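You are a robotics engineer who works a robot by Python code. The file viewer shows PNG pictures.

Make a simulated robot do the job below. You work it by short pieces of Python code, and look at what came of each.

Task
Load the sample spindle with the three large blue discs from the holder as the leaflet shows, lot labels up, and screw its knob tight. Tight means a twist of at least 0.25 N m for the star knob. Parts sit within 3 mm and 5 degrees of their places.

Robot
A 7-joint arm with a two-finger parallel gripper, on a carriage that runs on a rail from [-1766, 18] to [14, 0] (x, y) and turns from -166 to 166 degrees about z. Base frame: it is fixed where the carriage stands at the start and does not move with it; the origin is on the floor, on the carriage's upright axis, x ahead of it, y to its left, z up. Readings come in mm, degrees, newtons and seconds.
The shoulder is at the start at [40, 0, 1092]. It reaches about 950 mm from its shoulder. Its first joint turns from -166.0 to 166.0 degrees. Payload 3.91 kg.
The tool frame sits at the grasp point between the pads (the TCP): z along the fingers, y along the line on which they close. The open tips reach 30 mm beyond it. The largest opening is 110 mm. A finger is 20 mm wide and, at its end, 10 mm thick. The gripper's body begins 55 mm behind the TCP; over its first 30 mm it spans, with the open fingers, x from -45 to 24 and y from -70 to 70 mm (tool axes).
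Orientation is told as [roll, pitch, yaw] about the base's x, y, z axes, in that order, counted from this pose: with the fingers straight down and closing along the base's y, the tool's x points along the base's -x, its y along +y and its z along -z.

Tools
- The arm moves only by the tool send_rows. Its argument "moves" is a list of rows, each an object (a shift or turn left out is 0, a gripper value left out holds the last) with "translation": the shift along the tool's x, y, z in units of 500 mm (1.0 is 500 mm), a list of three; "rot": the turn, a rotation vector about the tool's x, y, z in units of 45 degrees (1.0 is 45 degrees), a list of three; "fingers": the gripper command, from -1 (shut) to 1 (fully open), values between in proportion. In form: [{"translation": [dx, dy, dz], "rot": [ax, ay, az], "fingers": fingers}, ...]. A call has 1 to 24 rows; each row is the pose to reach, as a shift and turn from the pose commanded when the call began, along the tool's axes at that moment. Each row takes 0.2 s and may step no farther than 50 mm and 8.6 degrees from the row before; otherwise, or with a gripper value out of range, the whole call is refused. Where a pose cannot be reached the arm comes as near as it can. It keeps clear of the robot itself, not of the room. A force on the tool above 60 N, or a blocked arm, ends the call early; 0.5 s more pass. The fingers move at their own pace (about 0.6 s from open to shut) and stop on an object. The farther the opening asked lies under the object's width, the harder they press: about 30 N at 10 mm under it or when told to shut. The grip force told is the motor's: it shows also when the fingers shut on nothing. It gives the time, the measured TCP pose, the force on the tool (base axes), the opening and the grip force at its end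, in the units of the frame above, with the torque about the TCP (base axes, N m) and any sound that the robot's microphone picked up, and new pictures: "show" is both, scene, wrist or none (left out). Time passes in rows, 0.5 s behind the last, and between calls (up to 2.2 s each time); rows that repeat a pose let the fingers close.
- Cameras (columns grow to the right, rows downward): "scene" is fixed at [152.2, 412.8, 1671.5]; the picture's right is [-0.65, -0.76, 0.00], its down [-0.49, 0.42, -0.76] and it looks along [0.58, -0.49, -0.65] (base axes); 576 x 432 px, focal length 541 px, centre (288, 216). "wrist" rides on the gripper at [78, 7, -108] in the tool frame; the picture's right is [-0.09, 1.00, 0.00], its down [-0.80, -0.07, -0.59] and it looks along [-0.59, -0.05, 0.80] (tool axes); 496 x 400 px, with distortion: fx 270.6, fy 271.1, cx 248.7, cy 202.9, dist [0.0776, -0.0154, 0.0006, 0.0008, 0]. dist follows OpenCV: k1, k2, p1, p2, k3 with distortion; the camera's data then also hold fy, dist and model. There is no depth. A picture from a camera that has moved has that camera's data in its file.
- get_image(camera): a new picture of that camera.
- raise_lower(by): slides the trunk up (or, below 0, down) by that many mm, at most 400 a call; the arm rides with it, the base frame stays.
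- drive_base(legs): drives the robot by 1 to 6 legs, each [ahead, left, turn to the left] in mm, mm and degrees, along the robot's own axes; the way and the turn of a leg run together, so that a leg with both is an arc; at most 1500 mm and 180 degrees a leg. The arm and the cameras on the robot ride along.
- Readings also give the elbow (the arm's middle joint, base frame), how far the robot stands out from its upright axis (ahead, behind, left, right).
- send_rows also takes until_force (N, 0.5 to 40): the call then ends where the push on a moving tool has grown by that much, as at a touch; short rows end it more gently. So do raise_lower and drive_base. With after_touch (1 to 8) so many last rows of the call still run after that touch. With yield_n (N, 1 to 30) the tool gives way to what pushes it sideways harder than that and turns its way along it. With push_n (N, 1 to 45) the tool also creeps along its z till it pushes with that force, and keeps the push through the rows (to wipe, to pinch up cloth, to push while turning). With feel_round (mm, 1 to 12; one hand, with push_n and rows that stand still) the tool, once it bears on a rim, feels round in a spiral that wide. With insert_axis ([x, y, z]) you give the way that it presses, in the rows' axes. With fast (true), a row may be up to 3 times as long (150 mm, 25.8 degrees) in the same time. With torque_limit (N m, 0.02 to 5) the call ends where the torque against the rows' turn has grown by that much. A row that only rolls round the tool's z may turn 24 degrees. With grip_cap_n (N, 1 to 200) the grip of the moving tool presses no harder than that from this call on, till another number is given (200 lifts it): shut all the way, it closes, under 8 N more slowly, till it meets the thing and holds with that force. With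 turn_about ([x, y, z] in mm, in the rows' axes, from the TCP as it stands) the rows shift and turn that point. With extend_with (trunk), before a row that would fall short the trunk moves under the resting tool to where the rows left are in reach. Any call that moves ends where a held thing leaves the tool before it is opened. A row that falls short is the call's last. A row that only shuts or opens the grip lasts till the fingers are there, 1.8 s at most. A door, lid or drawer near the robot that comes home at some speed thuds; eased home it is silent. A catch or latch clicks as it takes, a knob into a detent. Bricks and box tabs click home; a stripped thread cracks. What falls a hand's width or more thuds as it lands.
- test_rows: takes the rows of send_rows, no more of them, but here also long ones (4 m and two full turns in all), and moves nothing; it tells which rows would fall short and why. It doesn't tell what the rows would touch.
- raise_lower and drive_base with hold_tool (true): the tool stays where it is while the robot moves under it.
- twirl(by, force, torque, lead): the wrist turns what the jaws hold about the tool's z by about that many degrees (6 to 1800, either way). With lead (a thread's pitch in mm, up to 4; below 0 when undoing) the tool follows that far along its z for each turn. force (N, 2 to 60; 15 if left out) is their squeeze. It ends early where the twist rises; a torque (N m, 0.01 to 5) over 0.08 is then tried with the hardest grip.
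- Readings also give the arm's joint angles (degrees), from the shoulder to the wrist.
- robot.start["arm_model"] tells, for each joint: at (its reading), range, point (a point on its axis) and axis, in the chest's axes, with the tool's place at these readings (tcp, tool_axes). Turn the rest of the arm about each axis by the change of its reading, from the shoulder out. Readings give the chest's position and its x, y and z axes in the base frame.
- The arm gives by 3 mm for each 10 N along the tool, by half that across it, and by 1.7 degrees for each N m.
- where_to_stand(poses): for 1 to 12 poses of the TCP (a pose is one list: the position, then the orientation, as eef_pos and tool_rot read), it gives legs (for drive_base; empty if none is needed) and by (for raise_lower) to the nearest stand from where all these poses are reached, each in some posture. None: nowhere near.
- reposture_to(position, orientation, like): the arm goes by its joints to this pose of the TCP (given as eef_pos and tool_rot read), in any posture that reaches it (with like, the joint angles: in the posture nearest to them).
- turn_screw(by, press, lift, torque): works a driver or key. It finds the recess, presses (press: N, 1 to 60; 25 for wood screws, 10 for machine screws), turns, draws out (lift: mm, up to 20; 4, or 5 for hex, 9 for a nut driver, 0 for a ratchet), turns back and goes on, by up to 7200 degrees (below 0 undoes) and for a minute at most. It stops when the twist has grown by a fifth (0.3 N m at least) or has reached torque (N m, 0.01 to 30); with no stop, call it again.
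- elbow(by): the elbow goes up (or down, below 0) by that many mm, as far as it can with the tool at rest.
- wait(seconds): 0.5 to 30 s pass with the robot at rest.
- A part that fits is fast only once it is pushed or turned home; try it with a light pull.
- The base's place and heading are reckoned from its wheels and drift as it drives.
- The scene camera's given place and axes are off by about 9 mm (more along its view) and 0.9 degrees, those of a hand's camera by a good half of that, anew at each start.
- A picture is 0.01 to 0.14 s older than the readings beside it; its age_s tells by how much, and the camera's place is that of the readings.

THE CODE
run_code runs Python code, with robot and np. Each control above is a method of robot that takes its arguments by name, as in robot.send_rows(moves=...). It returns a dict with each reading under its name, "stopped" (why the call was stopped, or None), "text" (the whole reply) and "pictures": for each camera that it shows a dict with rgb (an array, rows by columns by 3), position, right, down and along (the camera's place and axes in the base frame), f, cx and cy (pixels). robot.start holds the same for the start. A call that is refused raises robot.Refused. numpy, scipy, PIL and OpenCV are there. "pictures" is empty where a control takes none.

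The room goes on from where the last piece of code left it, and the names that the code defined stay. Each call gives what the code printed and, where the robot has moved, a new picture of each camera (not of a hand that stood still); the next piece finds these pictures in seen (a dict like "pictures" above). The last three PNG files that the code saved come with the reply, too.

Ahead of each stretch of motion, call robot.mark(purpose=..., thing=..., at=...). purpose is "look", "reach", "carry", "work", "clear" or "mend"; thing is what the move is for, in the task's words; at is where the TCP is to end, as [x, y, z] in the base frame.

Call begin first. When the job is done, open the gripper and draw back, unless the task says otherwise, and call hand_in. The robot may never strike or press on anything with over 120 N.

Request:
begin()

```text
The code runs in /workdir/runs/start0.
clock: 0.0
eef_pos: [353.6, -136.1, 1256.8]
tool_rot: [0.0, 0.1, 0.0]
ft_force: [1.1, 0.1, -0.1]
moment: [0.02, -0.01, -0.03]
finger_gap: 109.8
grasp_force: 0.1
joint angles: [28.7, -8.7, 4.5, 106.5, 0.7, 82.2, -24.3]
elbow: [24.1, 10.9, 1473.8]
trunk travel left (down, up): [-537.0, 53.0]
robot x, y, heading: [3.8, -1.5, 0.1]
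stands out: [405.0, 1977.0, 244.0, 209.0]
chest position: [0.3, -0.7, 1091.6]
chest axes: [[1.0, 0.0, 0.0], [0.0, 1.0, 0.0], [0.0, 0.0, 1.0]]
at 0 s; pictures: scene, wrist
```

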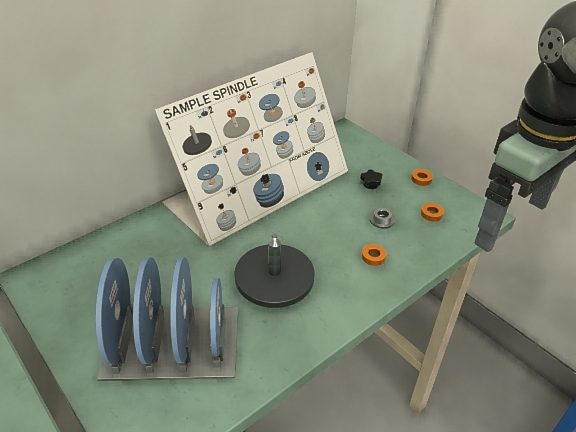

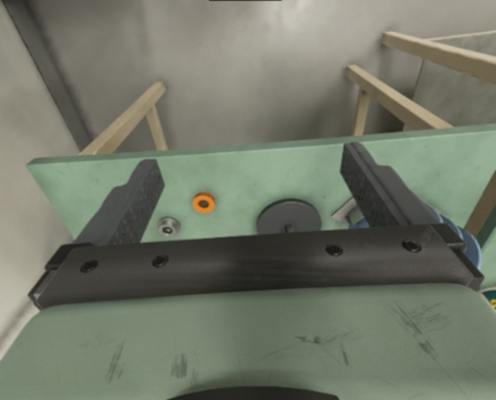

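```python
import cv2, json
from PIL import Image
print(robot.start.keys())
print(robot.start['text'])
print(robot.start['arm_model'])
sc=robot.start['pictures']['scene']; wr=robot.start['pictures']['wrist']
for p in (sc,wr): print({k:v for k,v in p.items() if k!='rgb'})
def crop(im,x0,y0,x1,y1,s,name):
    c=im[y0:y1,x0:x1]
    c=cv2.resize(c,None,fx=s,fy=s,interpolation=cv2.INTER_CUBIC)
    Image.fromarray(np.clip(c,0,255).astype(np.uint8)).save(name)
ims=[robot.get_image(camera='scene') for i in range(12)]
print(ims[0].keys())
```

```text
dict_keys(['stopped', 'text', 'clock', 'eef_pos', 'tool_rot', 'ft_force', 'moment', 'finger_gap', 'grasp_force', 'joint angles', 'elbow', 'trunk travel left (down, up)', 'robot x, y, heading', 'stands out', 'chest position', 'chest axes', 'pictures', 'arm_model'])
clock: 0.0
eef_pos: [353.6, -136.1, 1256.8]
tool_rot: [0.0, 0.1, 0.0]
ft_force: [1.1, 0.1, -0.1]
moment: [0.02, -0.01, -0.03]
finger_gap: 109.8
grasp_force: 0.1
joint angles: [28.7, -8.7, 4.5, 106.5, 0.7, 82.2, -24.3]
elbow: [24.1, 10.9, 1473.8]
trunk travel left (down, up): [-537.0, 53.0]
robot x, y, heading: [3.8, -1.5, 0.1]
stands out: [405.0, 1977.0, 244.0, 209.0]
chest position: [0.3, -0.7, 1091.6]
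chest axes: [[1.0, 0.0, 0.0], [0.0, 1.0, 0.0], [0.0, 0.0, 1.0]]
{'at': [28.69, -8.74, 4.51, 106.48, 0.69, 82.23, -24.33], 'range': [[-164.0, 164.0], [-84.0, 118.0], [-147.0, 147.0], [2.0, 147.0], [-164.0, 164.0], [-115.0, 115.0], [-172.0, 172.0]], 'point': [[40.0, 0.0, -160.0], [40.0, 0.0, 0.0], [24.8, 8.3, 112.7], [23.5, 12.4, 381.3], [132.3, -36.3, 403.2], [353.3, -136.2, 370.1], [353.3, -136.2, 300.1]], 'axis': [[0.0, 0.0, -1.0], [0.48, 0.8773, 0.0], [-0.1333, 0.0729, 0.9884], [0.4104, 0.9118, -0.0119], [0.9029, -0.4081, -0.1351], [0.4119, 0.9112, 0.0001], [0.0001, 0.0, -1.0]], 'slides': [False, False, False, False, False, False, False], 'tcp': [353.3, -136.2, 165.1], 'tool_axes': [[-1.0, -0.0001, -0.0001], [-0.0001, 1.0, 0.0], [0.0001, 0.0, -1.0]]}
{'position': array([ 152.2,  412.8, 1671.5]), 'right': array([-0.6514, -0.7587,  0.    ]), 'down': array([-0.4944,  0.4245, -0.7586]), 'along': array([ 0.5755, -0.4941, -0.6516]), 'f': 540.9, 'cx': 288.0, 'cy': 216.0, 'age_s': 0.034}
{'position': array([ 274.8, -130. , 1366.4]), 'right': array([8.820e-02, 9.961e-01, 4.000e-04]), 'down': array([ 0.8007, -0.0712,  0.5948]), 'along': array([ 0.5925, -0.0521, -0.8039]), 'f': 270.6, 'cx': 248.7, 'cy': 202.9, 'fy': 271.1, 'dist': array([ 0.0776, -0.0154,  0.0006,  0.0008,  0.    ]), 'model': 'radial', 'age_s': 0.033}
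dict_keys(['stopped', 'text', 'taken', 'pictures'])
at 0 s; pictures: none, as the robot has not moved
```

```python
def avg(cam,n=12):
    ps=[robot.get_image(camera=cam)['pictures'][cam] for i in range(n)]
    p=dict(ps[-1]); p['rgb']=np.mean([q['rgb'].astype(np.float32) for q in ps],0)
    return p
S0=avg('scene',24)
print(np.abs(S0['rgb']-sc['rgb']).mean())
W0=avg('wrist',12)
crop(S0['rgb'],150,45,355,250,6,'a.png')
crop(S0['rgb'],85,240,250,390,7,'b.png')
crop(S0['rgb'],225,155,455,315,6,'c.png')
```

```text
0.62406397
at 0 s; pictures: a.png, b.png, c.png
```

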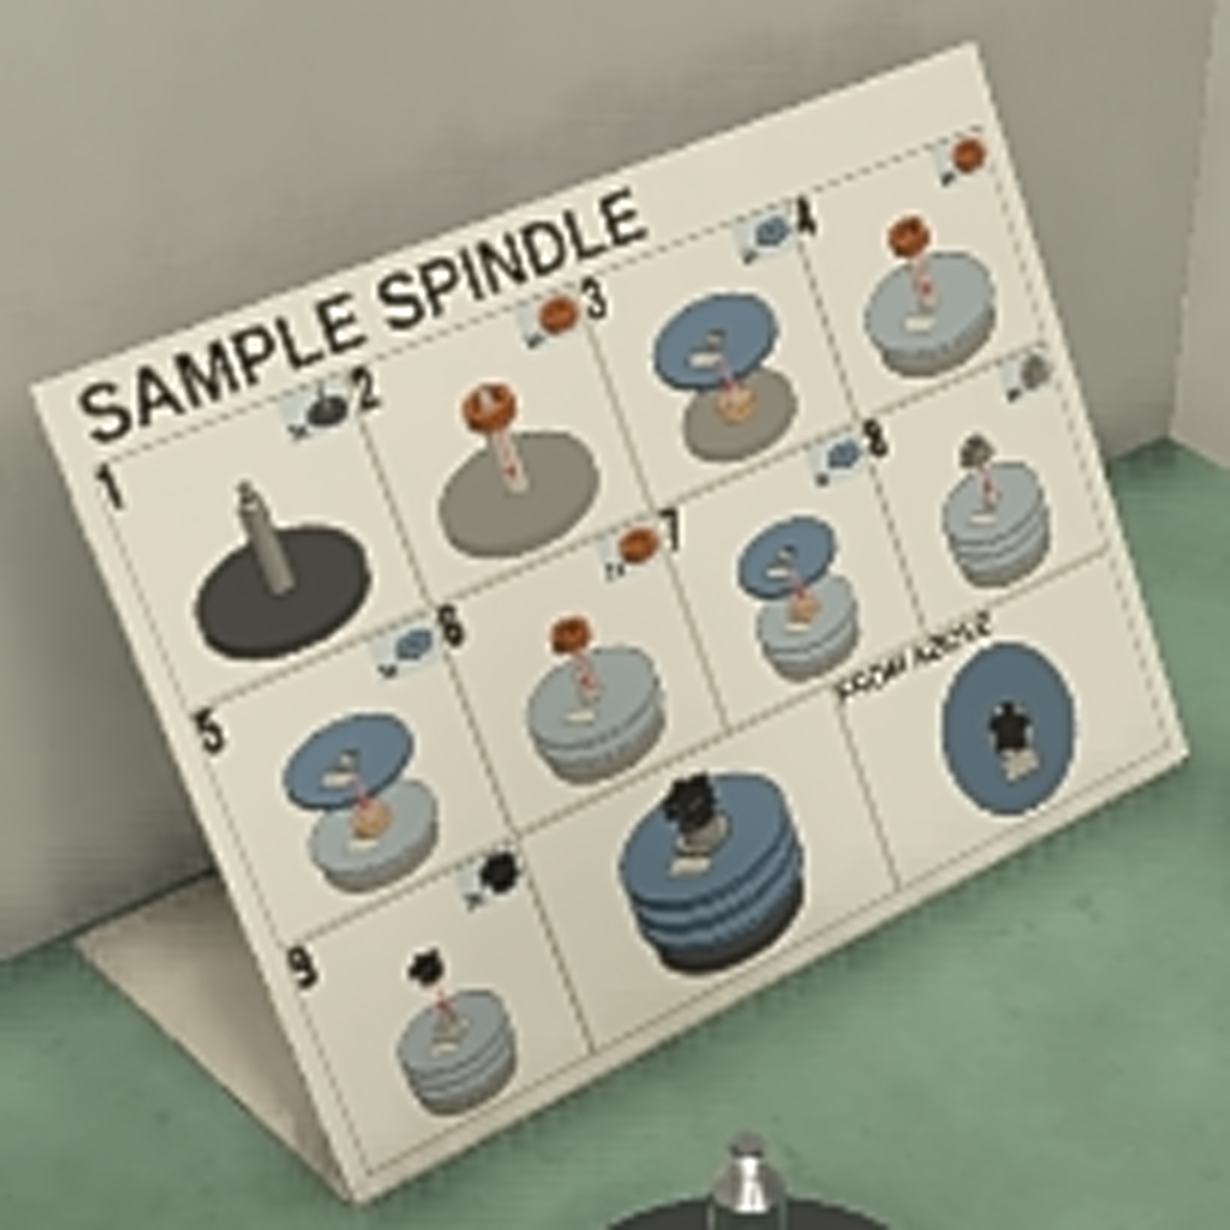

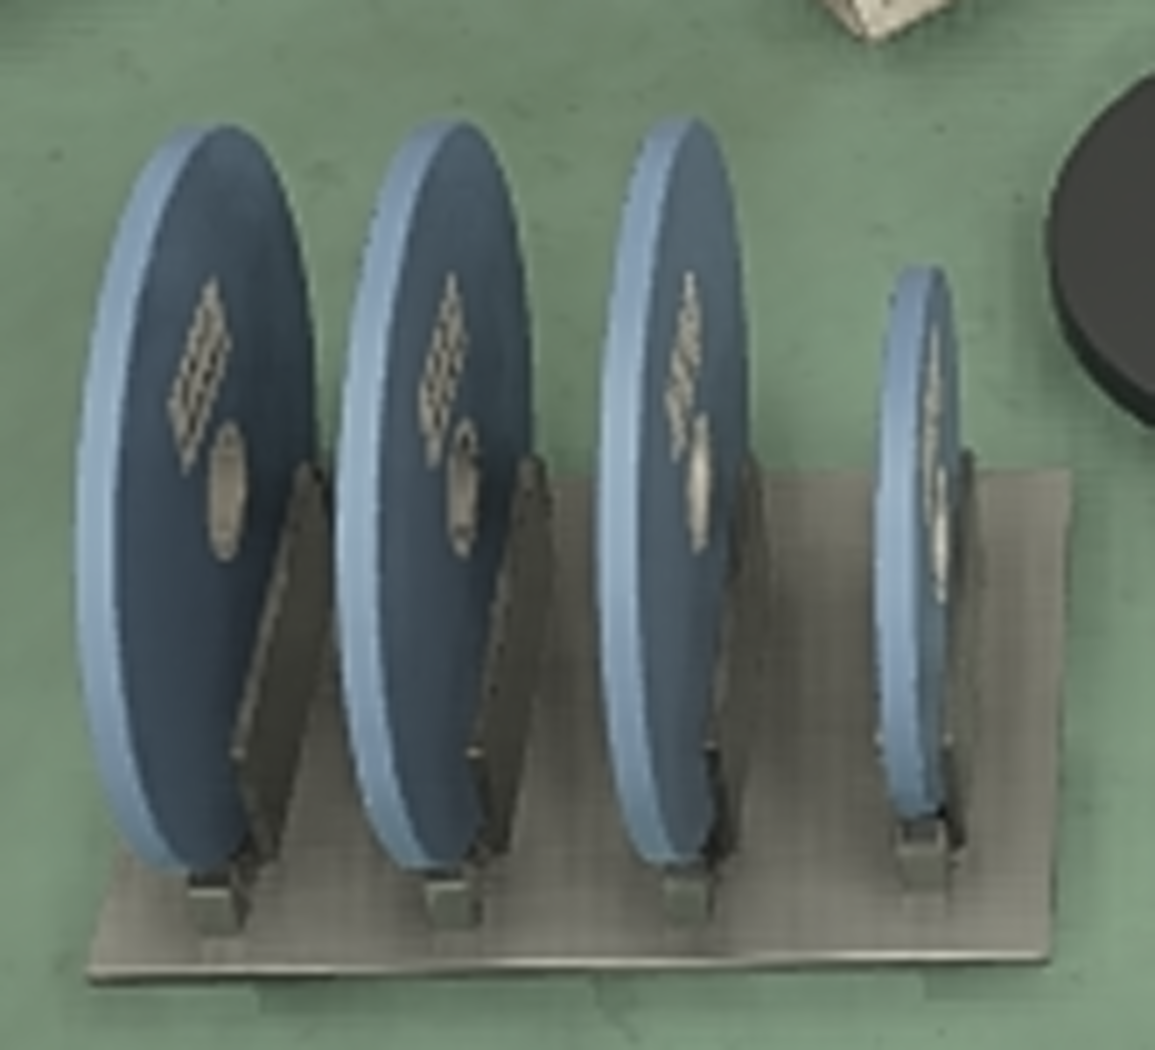

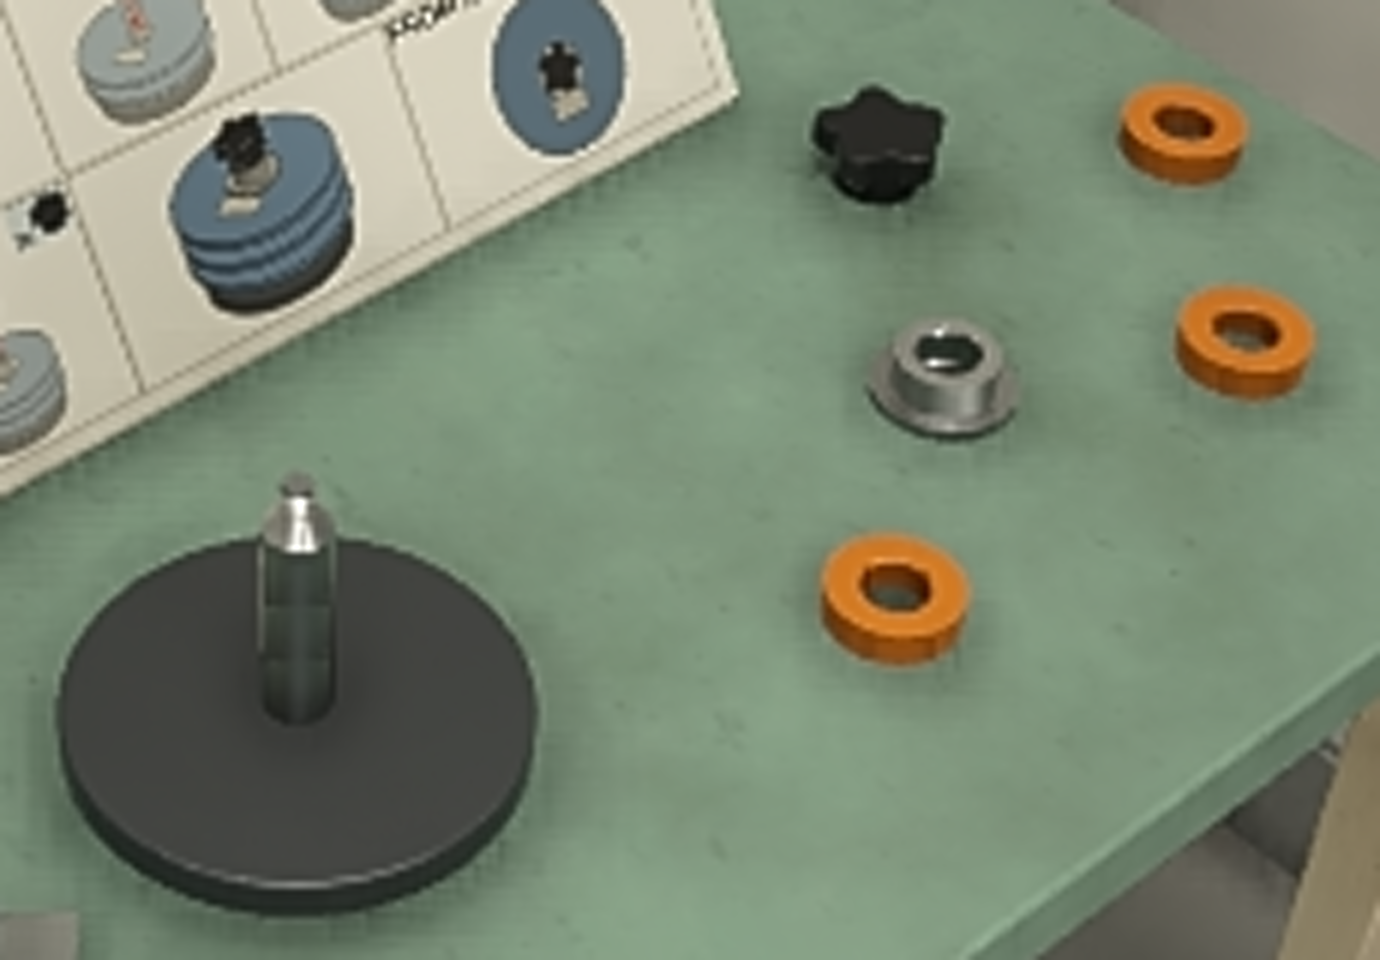

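```python
src=np.float32([[150+30/6,45+385/6],[150+975/6,45+42/6],[150+1190/6,45+752/6],[150+358/6,45+1205/6]])-0.5
dst=np.float32([[0,0],[1400,0],[1400,1000],[0,1000]])
H=cv2.getPerspectiveTransform(src,dst)
Image.fromarray(np.clip(cv2.warpPerspective(S0['rgb'],H,(1400,1000),flags=cv2.INTER_LANCZOS4),0,255).astype(np.uint8)).save('a.png')
crop(W0['rgb'],140,130,496,290,4,'b.png')
crop(S0['rgb'],400,60,576,300,5,'c.png')
```

```text
at 0 s; pictures: a.png, b.png, c.png
```

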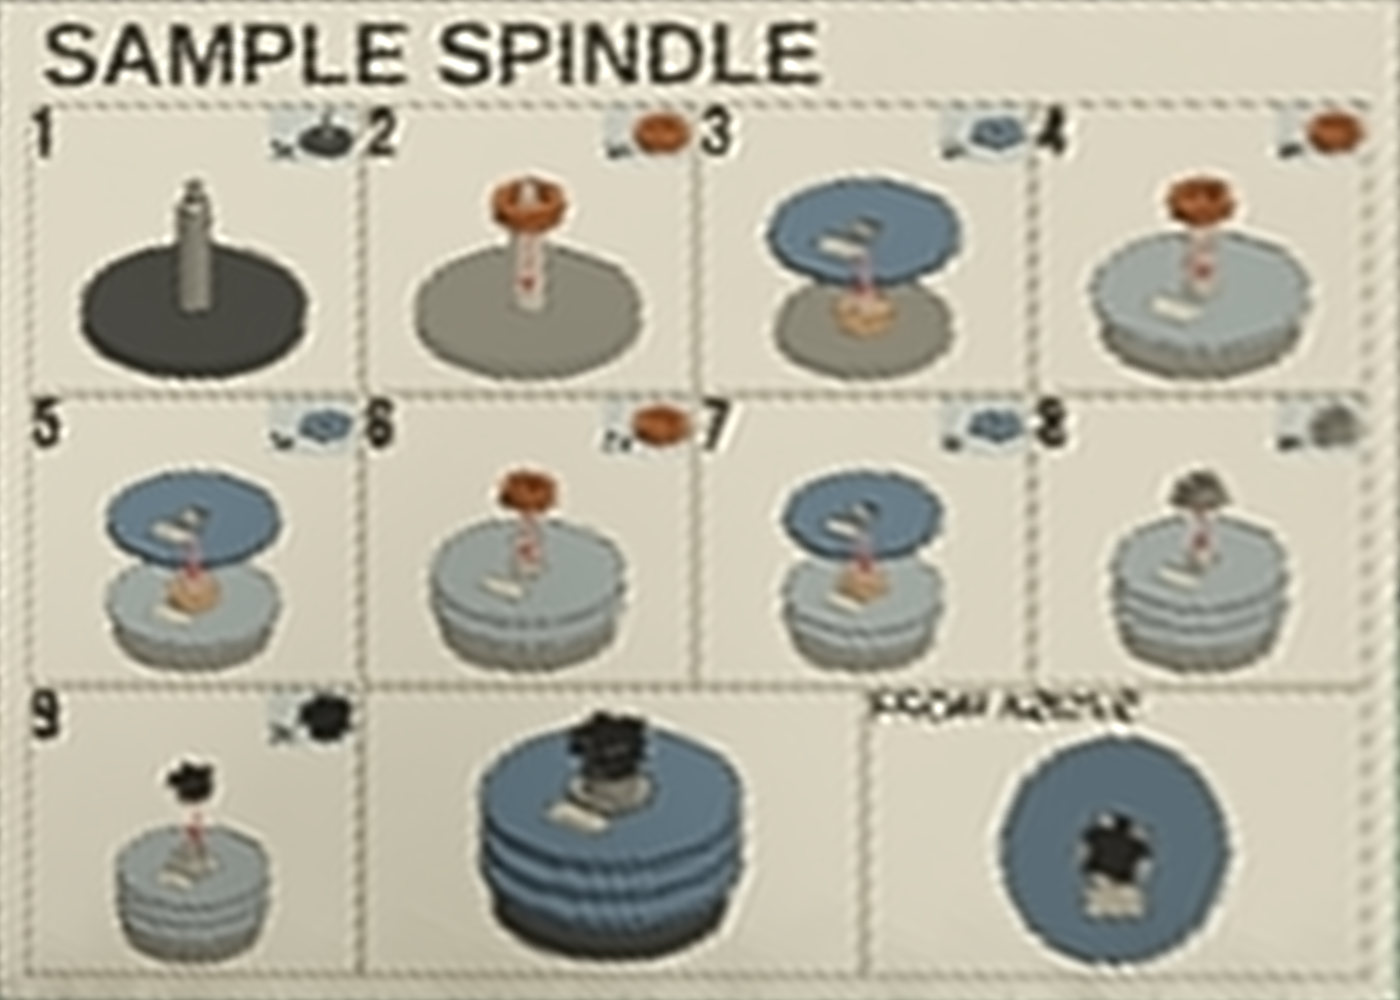

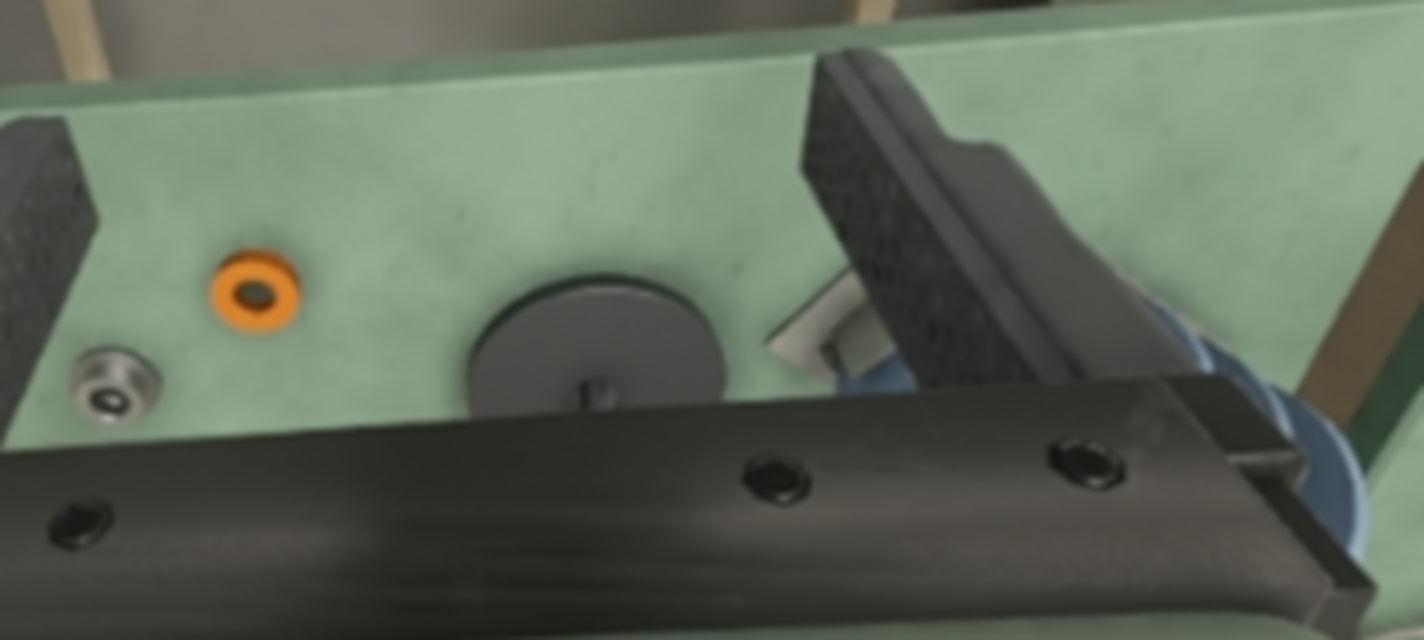

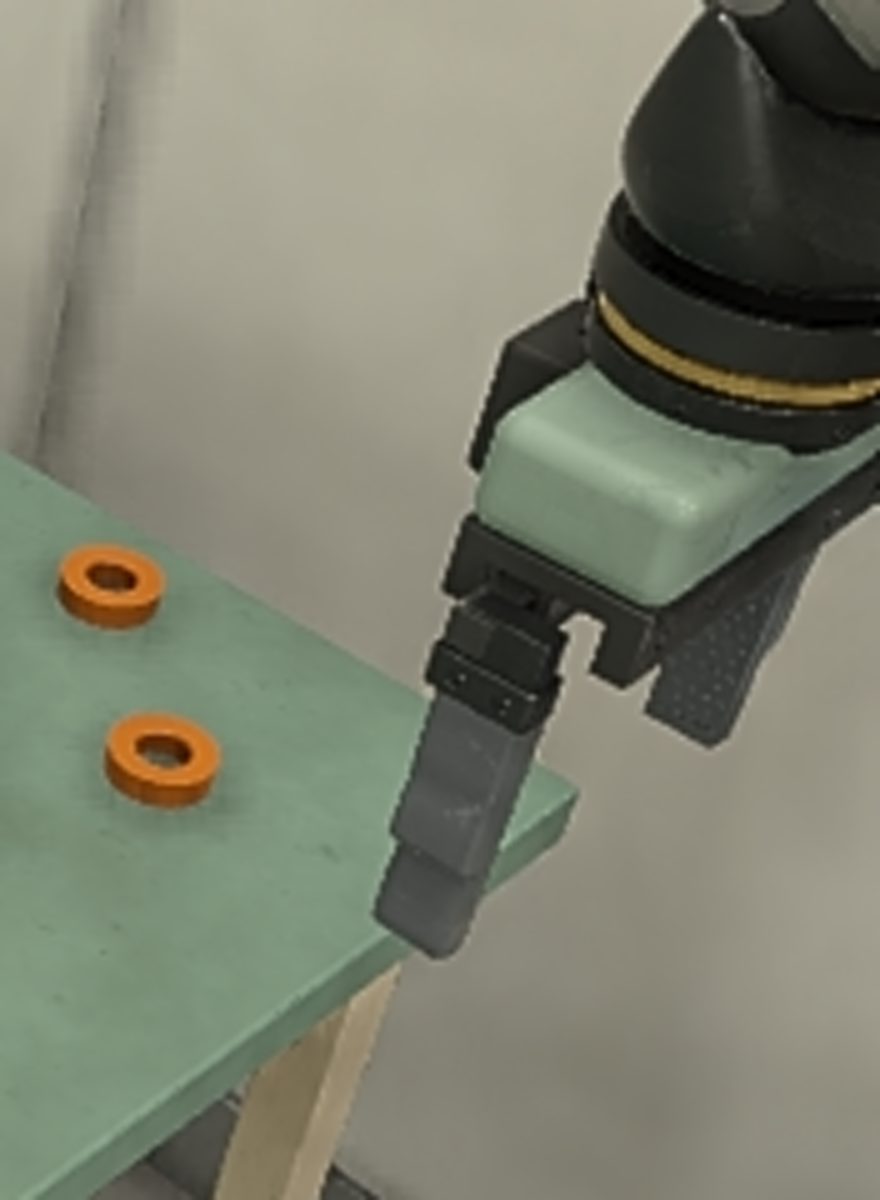

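```python
from scipy.spatial.transform import Rotation as Rot
from scipy.optimize import least_squares
np.set_printoptions(precision=2,suppress=True,linewidth=150)
def camR(p): return np.array([p['right'],p['down'],p['along']],float).T
def Kof(p): return np.array([[p['f'],0,p['cx']],[0,p.get('fy',p['f']),p['cy']],[0,0,1.]])
def ray(p,uv):
    uv=np.array(uv,float).reshape(-1,1,2)
    d=np.array(p['dist'],float) if 'dist' in p else np.zeros(5)
    n=cv2.undistortPointsIter(uv,Kof(p),d,None,None,(3,50,1e-9)).reshape(-1,2) if hasattr(cv2,'undistortPointsIter') else cv2.undistortPoints(uv,Kof(p),d).reshape(-1,2)
    v=np.c_[n,np.ones(len(n))]@camR(p).T
    v/=np.linalg.norm(v,axis=1)[:,None]
    return v if len(v)>1 else v[0]
def proj(p,X):
    X=np.array(X,float).reshape(-1,3); c=(X-p['position'])@camR(p)
    x=c[:,0]/c[:,2]; y=c[:,1]/c[:,2]
    if 'dist' in p:
        k1,k2,p1,p2,k3=p['dist']; r2=x*x+y*y; g=1+k1*r2+k2*r2**2+k3*r2**3
        x,y=x*g+2*p1*x*y+p2*(r2+2*x*x), y*g+p1*(r2+2*y*y)+2*p2*x*y
    o=np.c_[p['f']*x+p['cx'],p.get('fy',p['f'])*y+p['cy']]
    return o if len(o)>1 else o[0]
def onz(p,uv,z):
    v=ray(p,uv); 
    if v.ndim==1: return p['position']+v*(z-p['position'][2])/v[2]
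    return p['position']+v*((z-p['position'][2])/v[:,2])[:,None]
def tri(obs):
    A=np.zeros((3,3));b=np.zeros(3)
    for p,uv in obs:
        v=ray(p,uv);M=np.eye(3)-np.outer(v,v);A+=M;b+=M@p['position']
    X=np.linalg.solve(A,b)
    return X,[proj(p,X)-uv for p,uv in obs]
for n,a,b in [('spA',(374.3,252.5),(203.75,204)),('collar',(383,213.7),(167,230.25)),('holder',(237.9,307.4),(331.75,216)),('table',(515.6,219),(27,165))]:
    print(n,*tri([(S0,a),(W0,b)]))
print(proj(S0,[[353.6+10,-136.1+65,1226.8],[353.6-10,-136.1+65,1226.8],[353.6+10,-136.1-55,1226.8],[353.6-10,-136.1-55,1226.8]]))
print(np.array([[400+375/5,60+915/5],[400+438/5,60+960/5],[400+645/5,60+712/5],[400+712/5,60+748/5]]))
```

```text
spA [ 660.88 -273.61  844.22] [array([1.2 , 2.62]), array([-0.18,  2.54])]
collar [ 735.81 -384.32  844.4 ] [array([0.76, 2.52]), array([-0.47,  2.36])]
holder [733.53  39.46 837.49] [array([1.52, 3.69]), array([-0.18,  3.05])]
table [ 542.64 -656.36  805.07] [array([1.01, 1.26]), array([0.33, 1.7 ])]
[[478.77 238.8 ]
 [493.23 247.58]
 [532.21 198.08]
 [546.33 205.44]]
[[475.  243. ]
 [487.6 252. ]
 [529.  202.4]
 [542.4 209.6]]
at 0 s; pictures: none, as the robot has not moved
```

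```python
def adj(p,d):
    q=dict(p); R=camR(p); 
    U,_,Vt=np.linalg.svd(R); R=U@Vt
    q['position']=np.array(p['position'])+R@np.array(d[:3])
    R2=R@Rot.from_rotvec(np.radians(d[3:6])).as_matrix()
    q['right'],q['down'],q['along']=R2.T
    return q
pairs=[((374.3,252.5),(203.75,204)),((383,213.7),(167,230.25)),((237.9,307.4),(331.75,216)),((515.6,219),(27,165))]
ftip=np.array([[353.6+10,-136.1+65,1226.8],[353.6-10,-136.1+65,1226.8],[353.6+10,-136.1-55,1226.8],[353.6-10,-136.1-55,1226.8]])
fpx=np.array([[400+375/5,60+915/5],[400+438/5,60+960/5],[400+645/5,60+712/5],[400+712/5,60+748/5]])
def res(x):
    s=adj(S0,x[:6]);w=adj(W0,x[6:12]);r=[x[:3]/[4,4,7],x[3:6]/0.55,x[6:9]/3,x[9:12]/0.3]
    for a,b in pairs: r+=[e/0.6 for e in tri([(s,a),(w,b)])[1]]
    r.append(((proj(s,ftip)-fpx)/1.0).ravel())
    return np.concatenate(r)
o=least_squares(res,np.zeros(12));print(o.x,o.cost)
dS,dW=o.x[:6],o.x[6:]
s=adj(S0,dS);w=adj(W0,dW)
for a,b in pairs: print(*tri([(s,a),(w,b)]))
zt=850
for n,uv,h in [('spA',(374.3,252.5),12),('spB',(225+1246/6,155+330/6),12),('spC',(225+1184/6,155+122/6),12),('collar',(383,213.7),18),('knob',(225+878/6,155+122/6),28),('baseL',(225+58/6,155+712/6),12),('baseR',(225+538/6,155+712/6),12),('spAL',(225+822/6,155+587/6),12),('spAR',(225+970/6,155+587/6),12),('h1',(237.9,307.4),4),('h2',(85+1050/7,240+958/7),4),('h3',(85+88/7,240+972/7),4)]:
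    print(n,onz(s,uv,zt+h))
print(proj(w,ftip+[[0,-10,0],[0,-10,0],[0,0,0],[0,0,0]]), proj(W0,ftip+[[0,-10,0],[0,-10,0],[0,0,0],[0,0,0]]))
crop(W0['rgb'],0,100,496,400,3,'a.png')
```

```text
[ 1.84 -4.62  1.76 -0.31  0.28 -0.85 -0.84  3.76 -0.8  -0.46 -0.14  0.  ] 6.0048715171797875
[ 653.67 -272.41  859.34] [array([0.07, 0.18]), array([-0.02,  0.18])]
[ 726.03 -379.49  861.69] [array([0.08, 0.31]), array([-0.07,  0.29])]
[727.46  34.84 846.91] [array([0.01, 0.02]), array([-0.  ,  0.02])]
[ 531.17 -631.71  838.54] [array([-0.08, -0.12]), array([-0.02, -0.15])]
spA [ 652.52 -270.47  862.  ]
spB [ 661.88 -479.75  862.  ]
spC [ 764.06 -568.01  862.  ]
collar [ 722.43 -374.04  868.  ]
knob [ 832.01 -450.69  878.  ]
baseL [791.98  -5.27 862.  ]
baseR [ 688.24 -130.97  862.  ]
spAL [ 668.54 -249.45  862.  ]
spAR [ 635.03 -290.14  862.  ]
h1 [722.6   38.02 854.  ]
h2 [602.73 132.26 854.  ]
h3 [749.44 314.56 854.  ]
[[345.73 168.43]
 [350.57 136.53]
 [165.06 182.39]
 [155.24 152.96]] [[343.88 176.91]
 [348.5  145.53]
 [162.61 190.6 ]
 [152.72 161.54]]
at 0 s; pictures: a.png
```

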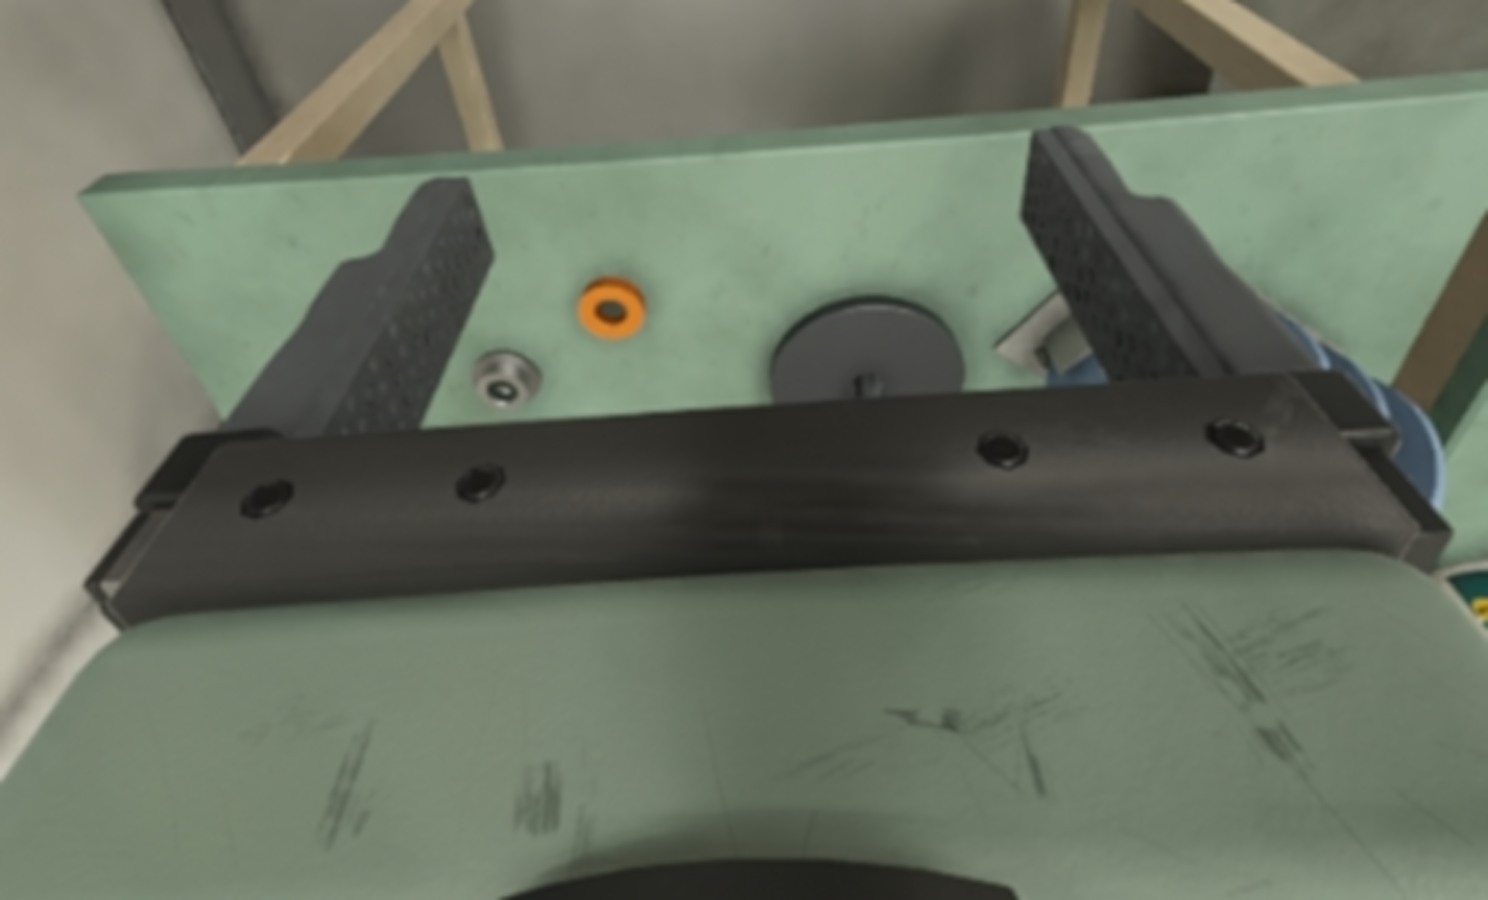

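```python
AM=robot.start['arm_model']
q0=np.array(AM['at']);QR=np.array(AM['range']);PT=np.array(AM['point']);AX=np.array(AM['axis']);AX/=np.linalg.norm(AX,axis=1)[:,None]
TCP0=np.array(AM['tcp']);RT0=np.array(AM['tool_axes']).T
RD=np.diag([-1.,1,-1])
def fk(q,chest=(0,0,1091.7),full=False):
    R=np.eye(3);t=np.zeros(3);pts=[]
    for i in range(7):
        pts.append(R@PT[i]+t+chest)
        Ri=Rot.from_rotvec(AX[i]*np.radians(q[i]-q0[i])).as_matrix()
        t=t+R@(PT[i]-Ri@PT[i]);R=R@Ri
    if full: return R@TCP0+t+chest,R@RT0,np.array(pts)
    return R@TCP0+t+chest,R@RT0
def rpy2R(r): return Rot.from_euler('xyz',r,degrees=True).as_matrix()@RD
def R2rpy(R): return Rot.from_matrix(R@RD.T).as_euler('xyz',degrees=True)
def rv(R): return np.degrees(Rot.from_matrix(R).as_rotvec())
def ik(p,R,qs,cz=1091.7,w=0.01,w3=0.01):
    def f(q):
        a,B=fk(q,(0,0,cz)); return np.r_[a-p,3*rv(B@R.T),w*(q-qs),w3*q[2]]
    o=least_squares(f,np.clip(qs,QR[:,0]+1,QR[:,1]-1),bounds=(QR[:,0],QR[:,1]))
    return o.x,np.linalg.norm(o.fun[:6])
def Rtilt(head,phi,top=True):
    h=np.radians(head);f=np.array([np.cos(h),np.sin(h),0]);ph=np.radians(phi)
    z=np.sin(ph)*f+np.cos(ph)*np.array([0,0,-1.]);x=np.cos(ph)*f+np.sin(ph)*np.array([0,0,1.])
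    if not top:x=-x
    return np.array([x,np.cross(z,x),z]).T
objs={'A':(653,-272),'B':(662,-480),'C':(764,-568),'col':(724,-377),'knob':(832,-451),'spin':(740,-68)}
for n,(x,y) in objs.items():
    rad=np.degrees(np.arctan2(y,x-40))
    for phi in (35,45,55,60,65):
      for dh in (-10,-25):
        R=Rtilt(rad+dh,phi);p=np.array([x,y,862.])-20*R[:,2]
        best=min([ik(p,R,np.array([-rad,60,0,50,s5,40,s7]),w=0.002) for s5,s7 in ((-60,-120),(60,120))],key=lambda t:t[1])
        print(n,round(rad),phi,dh,best[0].round(0),round(best[1],1))
```

```text
A -24 35 -10 [ 21.  48.  -1.  97. -84.   7. -85.] 0.0
A -24 35 -25 [ 18.  49.  -1.  94. -72.  17. -83.] 0.0
A -24 45 -10 [ 23.  48.   2. 103.  34. -19. 155.] 0.0
A -24 45 -25 [ 16.  49.  -1. 100.  68. -24. 138.] 0.0
A -24 55 -10 [ 22.  50.   2. 107.  22. -33. 168.] 0.0
A -24 55 -25 [ 15.  51.  -0. 103.  51. -36. 156.] 0.0
A -24 60 -10 [ 21.  51.   2. 108.  19. -41. 171.] 0.0
A -24 60 -25 [ 14.  53.  -0. 104.  47. -42. 161.] 0.0
A -24 65 -10 [ 22.  53.   3. 109.  18. -49. 172.] 0.0
A -24 65 -25 [ 14.  55.  -0. 105.  44. -49. 165.] 0.0
B -38 35 -10 [  38.   62.    4.   66.  -29.   20. -144.] 0.0
B -38 35 -25 [  34.   64.    1.   62.  -39.   28. -120.] 0.0
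B -38 45 -10 [ 35.  60.  -1.  75. -84.   8. -86.] 0.0
B -38 45 -25 [ 31.  62.  -1.  70. -72.  22. -86.] 0.0
B -38 55 -10 [ 36.  60.   2.  81.  37. -19. 151.] 0.0
B -38 55 -25 [ 30.  63.  -1.  75.  74. -27. 129.] 0.0
B -38 60 -10 [ 36.  61.   2.  83.  28. -26. 160.] 0.0
B -38 60 -25 [ 29.  63.  -1.  77.  63. -31. 140.] 0.0
B -38 65 -10 [ 35.  62.   1.  84.  23. -33. 165.] 0.0
B -38 65 -25 [ 29.  65.  -1.  78.  55. -37. 147.] 0.0
C -38 35 -10 [  38.   89.   18.   12.  -29.   38. -161.] 38.2
C -38 35 -25 [  35.   89.   -1.   12.  -21.   40. -142.] 46.0
C -38 45 -10 [  37.   90.   13.   12.  -30.   31. -157.] 18.8
C -38 45 -25 [  35.   91.   10.   12.  -44.   36. -131.] 29.6
C -38 55 -10 [  36.   92.    3.   12.  -29.   24. -148.] 2.1
C -38 55 -25 [ 33.  92.   2.  12. 130. -32.  61.] 16.2
C -38 60 -10 [  36.   87.    1.   25.  -54.   14. -121.] 0.0
C -38 60 -25 [ 32.  94.  -5.  12. 127. -30.  69.] 11.2
C -38 65 -10 [ 35.  85.   0.  31.  84. -12. 101.] 0.0
C -38 65 -25 [ 31.  95.  -3.  12. 114. -29.  80.] 7.4
col -29 35 -10 [  29.   61.    4.   68.  -30.   19. -143.] 0.0
col -29 35 -25 [  25.   63.    1.   64.  -40.   28. -119.] 0.0
col -29 45 -10 [ 26.  59.  -0.  76. -90.   9. -81.] 0.0
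col -29 45 -25 [ 22.  61.  -1.  72. -74.  22. -84.] 0.0
col -29 55 -10 [ 27.  60.   2.  82.  36. -20. 152.] 0.0
col -29 55 -25 [ 21.  62.  -1.  77.  72. -27. 130.] 0.0
col -29 60 -10 [ 27.  61.   2.  84.  28. -27. 160.] 0.0
col -29 60 -25 [ 21.  63.  -1.  78.  62. -32. 141.] 0.0
col -29 65 -10 [ 26.  62.   1.  85.  23. -34. 165.] 0.0
col -29 65 -25 [ 20.  64.  -1.  80.  54. -37. 148.] 0.0
knob -30 35 -10 [  30.   89.   19.   12.  -30.   39. -161.] 31.5
knob -30 35 -25 [  26.   89.   -0.   12.  -21.   41. -142.] 39.3
knob -30 45 -10 [  28.   90.    8.   12.  -24.   33. -158.] 11.7
knob -30 45 -25 [  26.   90.   11.   12.  -44.   38. -131.] 22.7
knob -30 55 -10 [  28.   85.    2.   27.  -39.   18. -137.] 0.0
knob -30 55 -25 [ 24.  92.  -1.  12. 133. -33.  61.] 9.2
knob -30 60 -10 [  27.   83.   -1.   34.  -70.   12. -104.] 0.0
knob -30 60 -25 [ 23.  93.  -1.  12. 124. -32.  70.] 4.0
knob -30 65 -10 [ 27.  82.  -1.  38.  68. -12. 118.] 0.0
knob -30 65 -25 [ 23.  95.   2.  12. 109. -31.  80.] 0.2
spin -6 35 -10 [   4.   51.    1.   90.  -56.    9. -114.] 0.0
spin -6 35 -25 [  0.  52.  -0.  87. -60.  19. -96.] 0.0
spin -6 45 -10 [  4.  51.   2.  96.  42. -15. 147.] 0.0
spin -6 45 -25 [ -2.  52.  -1.  92.  78. -22. 127.] 0.0
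spin -6 55 -10 [  4.  52.   2. 100.  24. -29. 165.] 0.0
spin -6 55 -25 [ -3.  54.  -0.  96.  56. -33. 150.] 0.0
spin -6 60 -10 [  3.  54.   2. 102.  21. -37. 169.] 0.0
spin -6 60 -25 [ -4.  55.  -0.  97.  50. -39. 156.] 0.0
spin -6 65 -10 [  3.  55.   1. 103.  19. -44. 171.] 0.0
spin -6 65 -25 [ -4.  57.  -0.  98.  46. -45. 161.] 0.0
at 0 s; pictures: none, as the robot has not moved
```

```python
from scipy.interpolate import CubicSpline, PchipInterpolator
from scipy.spatial.transform import RotationSpline, Slerp
class St: pass
st=St(); st.p=np.array([353.5,-136.2,1256.8]); st.R=RD.copy(); st.g=110.; st.last=robot.start
def g2f(g): return float(np.clip(g/55.-1,-1,1))
def mkrows(poses,p0=None,R0=None):
    p0=st.p if p0 is None else p0; R0=st.R if R0 is None else R0
    rows=[]
    for P in poses:
        r={'translation':[float(v) for v in R0.T@(P[0]-p0)/500],'rot':[float(v) for v in rv(R0.T@P[1])/45]}
        if len(P)>2 and P[2] is not None: r['fingers']=g2f(P[2])
        rows.append(r)
    return rows
def gp(xy,z,head,phi,d=20):
    R=Rtilt(head,phi);return np.array([xy[0],xy[1],z],float)-d*R[:,2],R
# which way does j7 go for positive yaw?
for yaw in (0,40,80,120,140):
    print(yaw,ik(st.p,rpy2R([0,0,yaw]),q0)[0])
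up=np.array([0,0,1.])
pA,RA=gp(objs['A'],862,-45,40)
for name,(p,R) in {'C60':gp(objs['C'],862,-45,60),'C56':gp(objs['C'],862,-45,56),'C52':gp(objs['C'],862,-45,52),'knob50':gp(objs['knob'],875,-38,50)}.items():
    r=robot.test_rows(moves=mkrows([((st.p+pA)/2+60*up,rpy2R([0,0,70])),(pA+100*up,RA),(pA,RA),(p+60*up-[60,-60,0],R),(p,R)]))
    print(name,r['text'])
    print(robot.where_to_stand(poses=[list(map(float,np.r_[p,R2rpy(R)]))])['text'])
for xy in (objs['C'],objs['knob'],objs['B'],objs['col']):
    print(robot.where_to_stand(poses=[[xy[0],xy[1],885,0,0,0]])['text'])
print(robot.where_to_stand(poses=[[740,-68,1000,0,0,0]])['text'])
```

```text
0 [ 27.15  -8.69   3.19 106.45   0.48  82.23 -24.06]
40 [ 24.64  -8.68   1.01 106.45   0.15  82.23 -63.66]
80 [  22.13   -8.68   -1.17  106.45   -0.18   82.23 -103.26]
120 [  19.6    -8.7    -3.37  106.45   -0.52   82.23 -142.85]
140 [  18.31   -8.71   -4.48  106.46   -0.69   82.23 -162.65]
C60 every row is in reach
legs: None
by: None
C56 every row is in reach
legs: None
by: None
C52 would fall short: row 5 (row 5: the arm is stretched; short by 6.0 mm and 0.0 degrees; the last pose is in reach with the trunk moved by -50.0 mm; with extend_with the robot looks for a place from which the rows are in reach)
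legs: None
by: None
knob50 every row is in reach
legs: None
by: None
legs: None
by: None
legs: None
by: None
legs: None
by: None
legs: None
by: None
legs: None
by: None
at 0 s; pictures: scene, wrist
```

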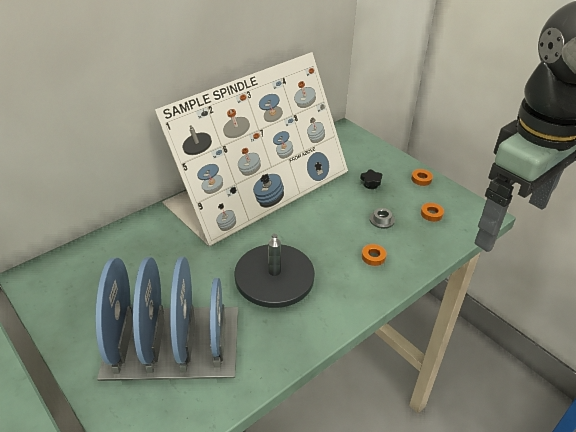

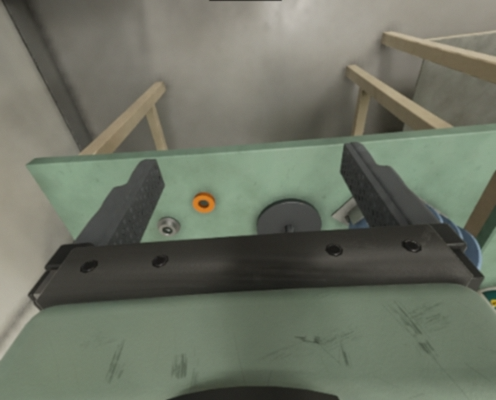

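```python
def path(wps,vmax=40.,wmax=8.0,g=None,gspan=(0,1),ease=(2,2),p0=None,R0=None,rad=40.):
    """wps: list of (p,R). Polyline with rounded corners, eased timing. returns poses (p,R,gap)"""
    P=[st.p if p0 is None else p0]+[np.array(w[0],float) for w in wps]; Rs=[st.R if R0 is None else R0]+[w[1] for w in wps]
    L=[max(np.linalg.norm(P[i+1]-P[i])/vmax,np.linalg.norm(rv(Rs[i].T@Rs[i+1]))/wmax,1e-3) for i in range(len(wps))]
    T=np.r_[0,np.cumsum(L)]; sl=Slerp(T,Rot.from_matrix(np.array(Rs))); P=np.array(P)
    def lin(t): return np.array([np.interp(t,T,P[:,k]) for k in range(3)]),sl(np.clip(t,0,T[-1]))
    def mix(a,b,u): return a[0]*(1-u)+b[0]*u, a[1]*Rot.from_rotvec((a[1].inv()*b[1]).as_rotvec()*u)
    def at(t):
        for i in range(1,len(T)-1):
            h=min(rad/vmax,L[i-1]/2,L[i]/2)
            if abs(t-T[i])<h:
                u=(t-T[i]+h)/(2*h);a,b,c=lin(T[i]-h),lin(T[i]),lin(T[i]+h)
                return mix(mix(a,b,u),mix(b,c,u),u)
        return lin(t)
    n=1
    while True:
        k=np.arange(n); v=np.minimum(1,np.minimum((k+1)/(ease[0]+1),(n-k)/(ease[1]+1)))
        if v.sum()>=T[-1]: break
        n+=1
    ts=np.cumsum(v)/v.sum()*T[-1]; out=[]
    for t in ts:
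        p,R=at(t); gg=None
        if g is not None:
            u=t/T[-1]
            if u>=gspan[0]: gg=g
        out.append((p,R.as_matrix(),gg))
    return out
LOG=[]
def brief(r):
    print({k:(np.round(r[k],2).tolist() if not isinstance(r[k],(str,type(None))) else r[k]) for k in ('stopped','clock','eef_pos','tool_rot','ft_force','moment','finger_gap','grasp_force','joint angles','chest position') if k in r})
    extra=[l for l in r['text'].split('\n') if l.split(':')[0] not in ('clock','eef_pos','tool_rot','ft_force','moment','finger_gap','grasp_force','joint angles','elbow','trunk travel left (down, up)','robot x, y, heading','stands out','chest position','chest axes')]
    if extra: print('  >>',extra)
def go(poses,sync=False,**kw):
    for i in range(0,len(poses),24):
        ch=poses[i:i+24]
        r=robot.send_rows(moves=mkrows(ch),**kw); st.last=r; LOG.append(r)
        if r['stopped'] or sync:
            st.p=np.array(r['eef_pos'],float); st.R=rpy2R(r['tool_rot']); brief(r); return r
        st.p,st.R=np.array(ch[-1][0]),ch[-1][1]
        gs=[c[2] for c in ch if len(c)>2 and c[2] is not None]
        if gs: st.g=gs[-1]
    brief(r); print('  err',np.array(r['eef_pos'])-st.p,rv(rpy2R(r['tool_rot'])@st.R.T))
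    return r
def test(poses):
    idx=np.unique(np.linspace(0,len(poses)-1,min(24,len(poses))).round().astype(int))
    return robot.test_rows(moves=mkrows([poses[i] for i in idx]))['text']
def simj(poses,q=None,cz=None,every=3):
    q=np.array(st.last['joint angles'],float) if q is None else q
    cz=st.last['chest position'][2] if cz is None else cz
    for i,P in enumerate(poses):
        q2,e=ik(P[0],P[1],q,cz,w=0.02,w3=0.005)
        if i%every==0 or i==len(poses)-1 or e>0.5: print(i,P[0].round(0),q2.round(0),'dq',np.abs(q2-q).max().round(0),'e',round(e,1))
        q=q2
    return q
def mark(purpose,thing,at): robot.mark(purpose=purpose,thing=thing,at=[round(float(v),1) for v in at])
for z in (960,1000,1040,1080):
    print(z,robot.test_rows(moves=mkrows([(np.array([742,-68,z]),RD)]))['text'])
pA,RA=gp(objs['A'],858,-45,33)
P1=path([(np.array([540,-195,1090.]),Rtilt(-50,30))],wmax=8.4,g=76,ease=(1,1))
print(len(P1),test(P1)); q=simj(P1)
P2=path([(pA+[-15,15,70],RA),(pA,RA)],p0=P1[-1][0],R0=P1[-1][1]); q=simj(P2,q)
```

```text
960 every row is in reach
1000 every row is in reach
1040 every row is in reach
1080 every row is in reach
17 every row is in reach
0 [ 359. -138. 1252.] [ 28.  -8.   5. 106.  -1.  81. -27.] dq 3.0 e 0.0
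3 [ 394. -149. 1220.] [ 25.  -3.   6. 106.  -8.  75. -44.] dq 6.0 e 0.0
6 [ 429. -160. 1189.] [ 23.   2.   7. 107. -16.  67. -61.] dq 6.0 e 0.0
9 [ 464. -171. 1158.] [ 21.   6.   8. 109. -23.  58. -78.] dq 6.0 e 0.0
12 [ 499. -182. 1126.] [ 21.  10.   9. 110. -30.  47. -96.] dq 6.0 e 0.0
15 [ 534. -193. 1095.] [  23.   15.   10.  111.  -36.   36. -114.] dq 6.0 e 0.0
16 [ 540. -195. 1090.] [  23.   15.   10.  111.  -36.   34. -118.] dq 3.0 e 0.0
0 [ 546. -199. 1080.] [  23.   17.    9.  110.  -37.   33. -117.] dq 2.0 e 0.0
3 [ 594. -228. 1002.] [  19.   30.    3.  105.  -46.   23. -111.] dq 5.0 e 0.0
6 [ 638. -257.  909.] [  16.   44.   -4.   97.  -51.   14. -106.] dq 5.0 e 0.0
8 [ 645. -264.  875.] [  14.   49.   -7.   94.  -52.   12. -103.] dq 2.0 e 0.0
at 0 s; pictures: scene, wrist
```

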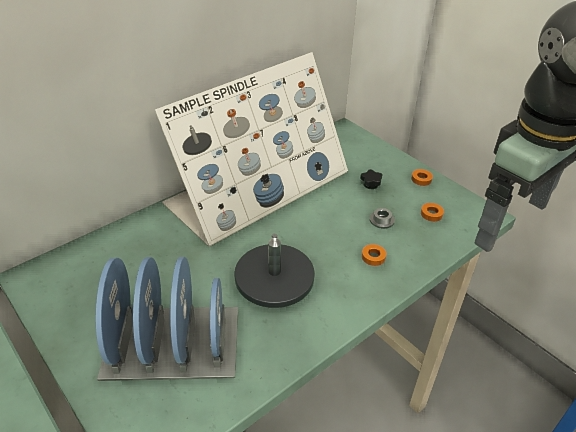

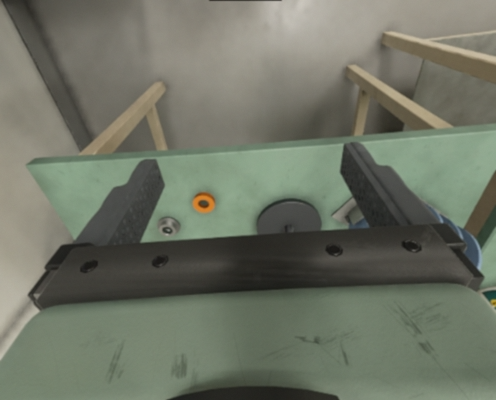

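```python
Rt0=rpy2R(robot.start['tool_rot'])
CT_p=np.array([78.,7,-108]); CT_R=RD.T@camR(W0)
def wcam(p,R,d=None):
    q={k:W0[k] for k in ('f','fy','cx','cy','dist')}; q['position']=p+R@CT_p; q['right'],q['down'],q['along']=(R@CT_R).T
    return q if d is None else adj(q,d)
pw=np.array([545,-200,1080.]);Rw=Rtilt(-50,33)
c=wcam(pw,Rw)
for n,(x,y) in objs.items(): print(n,proj(c,[x,y,860]))
print(proj(c,[740,-68,960]))
P1=path([(pw,Rw)],wmax=8.4,g=76,ease=(1,1))
pA,RA=gp(objs['A'],858,-50,35)
mark('reach','first orange spacer',pA)
r=go(P1)
VIEWS=[dict(S=S0,W=W0,r=robot.start,p=np.array([353.5,-136.2,1256.8]),R=RD.copy())]
def snap(n=6):
    v=dict(S=avg('scene',n),W=avg('wrist',n),r=st.last,p=st.p.copy(),R=st.R.copy());VIEWS.append(v);print('view',len(VIEWS)-1);return v
v=snap()
crop(v['W']['rgb'],0,0,496,260,3,'a.png')
```

```text
A [220.99  95.11]
B [317.16 -65.66]
C [ 292.33 -198.52]
col [222.68 -15.71]
knob [ 182.73 -134.59]
spin [ 77.02 185.71]
[  1.97 185.51]
{'stopped': None, 'clock': 3.9, 'eef_pos': [542.7, -198.5, 1080.4], 'tool_rot': [0.1, 33.1, 129.9], 'ft_force': [0.0, -0.1, -0.2], 'moment': [0.03, 0.01, -0.01], 'finger_gap': 76.0, 'grasp_force': 0.1, 'joint angles': [24.0, 16.3, 10.8, 112.5, -45.2, 31.3, -109.2], 'chest position': [0.2, -0.6, 1091.6]}
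  >> ["joints allow a turn about the tool's z of: [360.0, -70.0]"]
  err [-2.3  1.5  0.4] [-0.13  0.   -0.15]
view 1
at 4 s; pictures: scene, wrist, a.png
```

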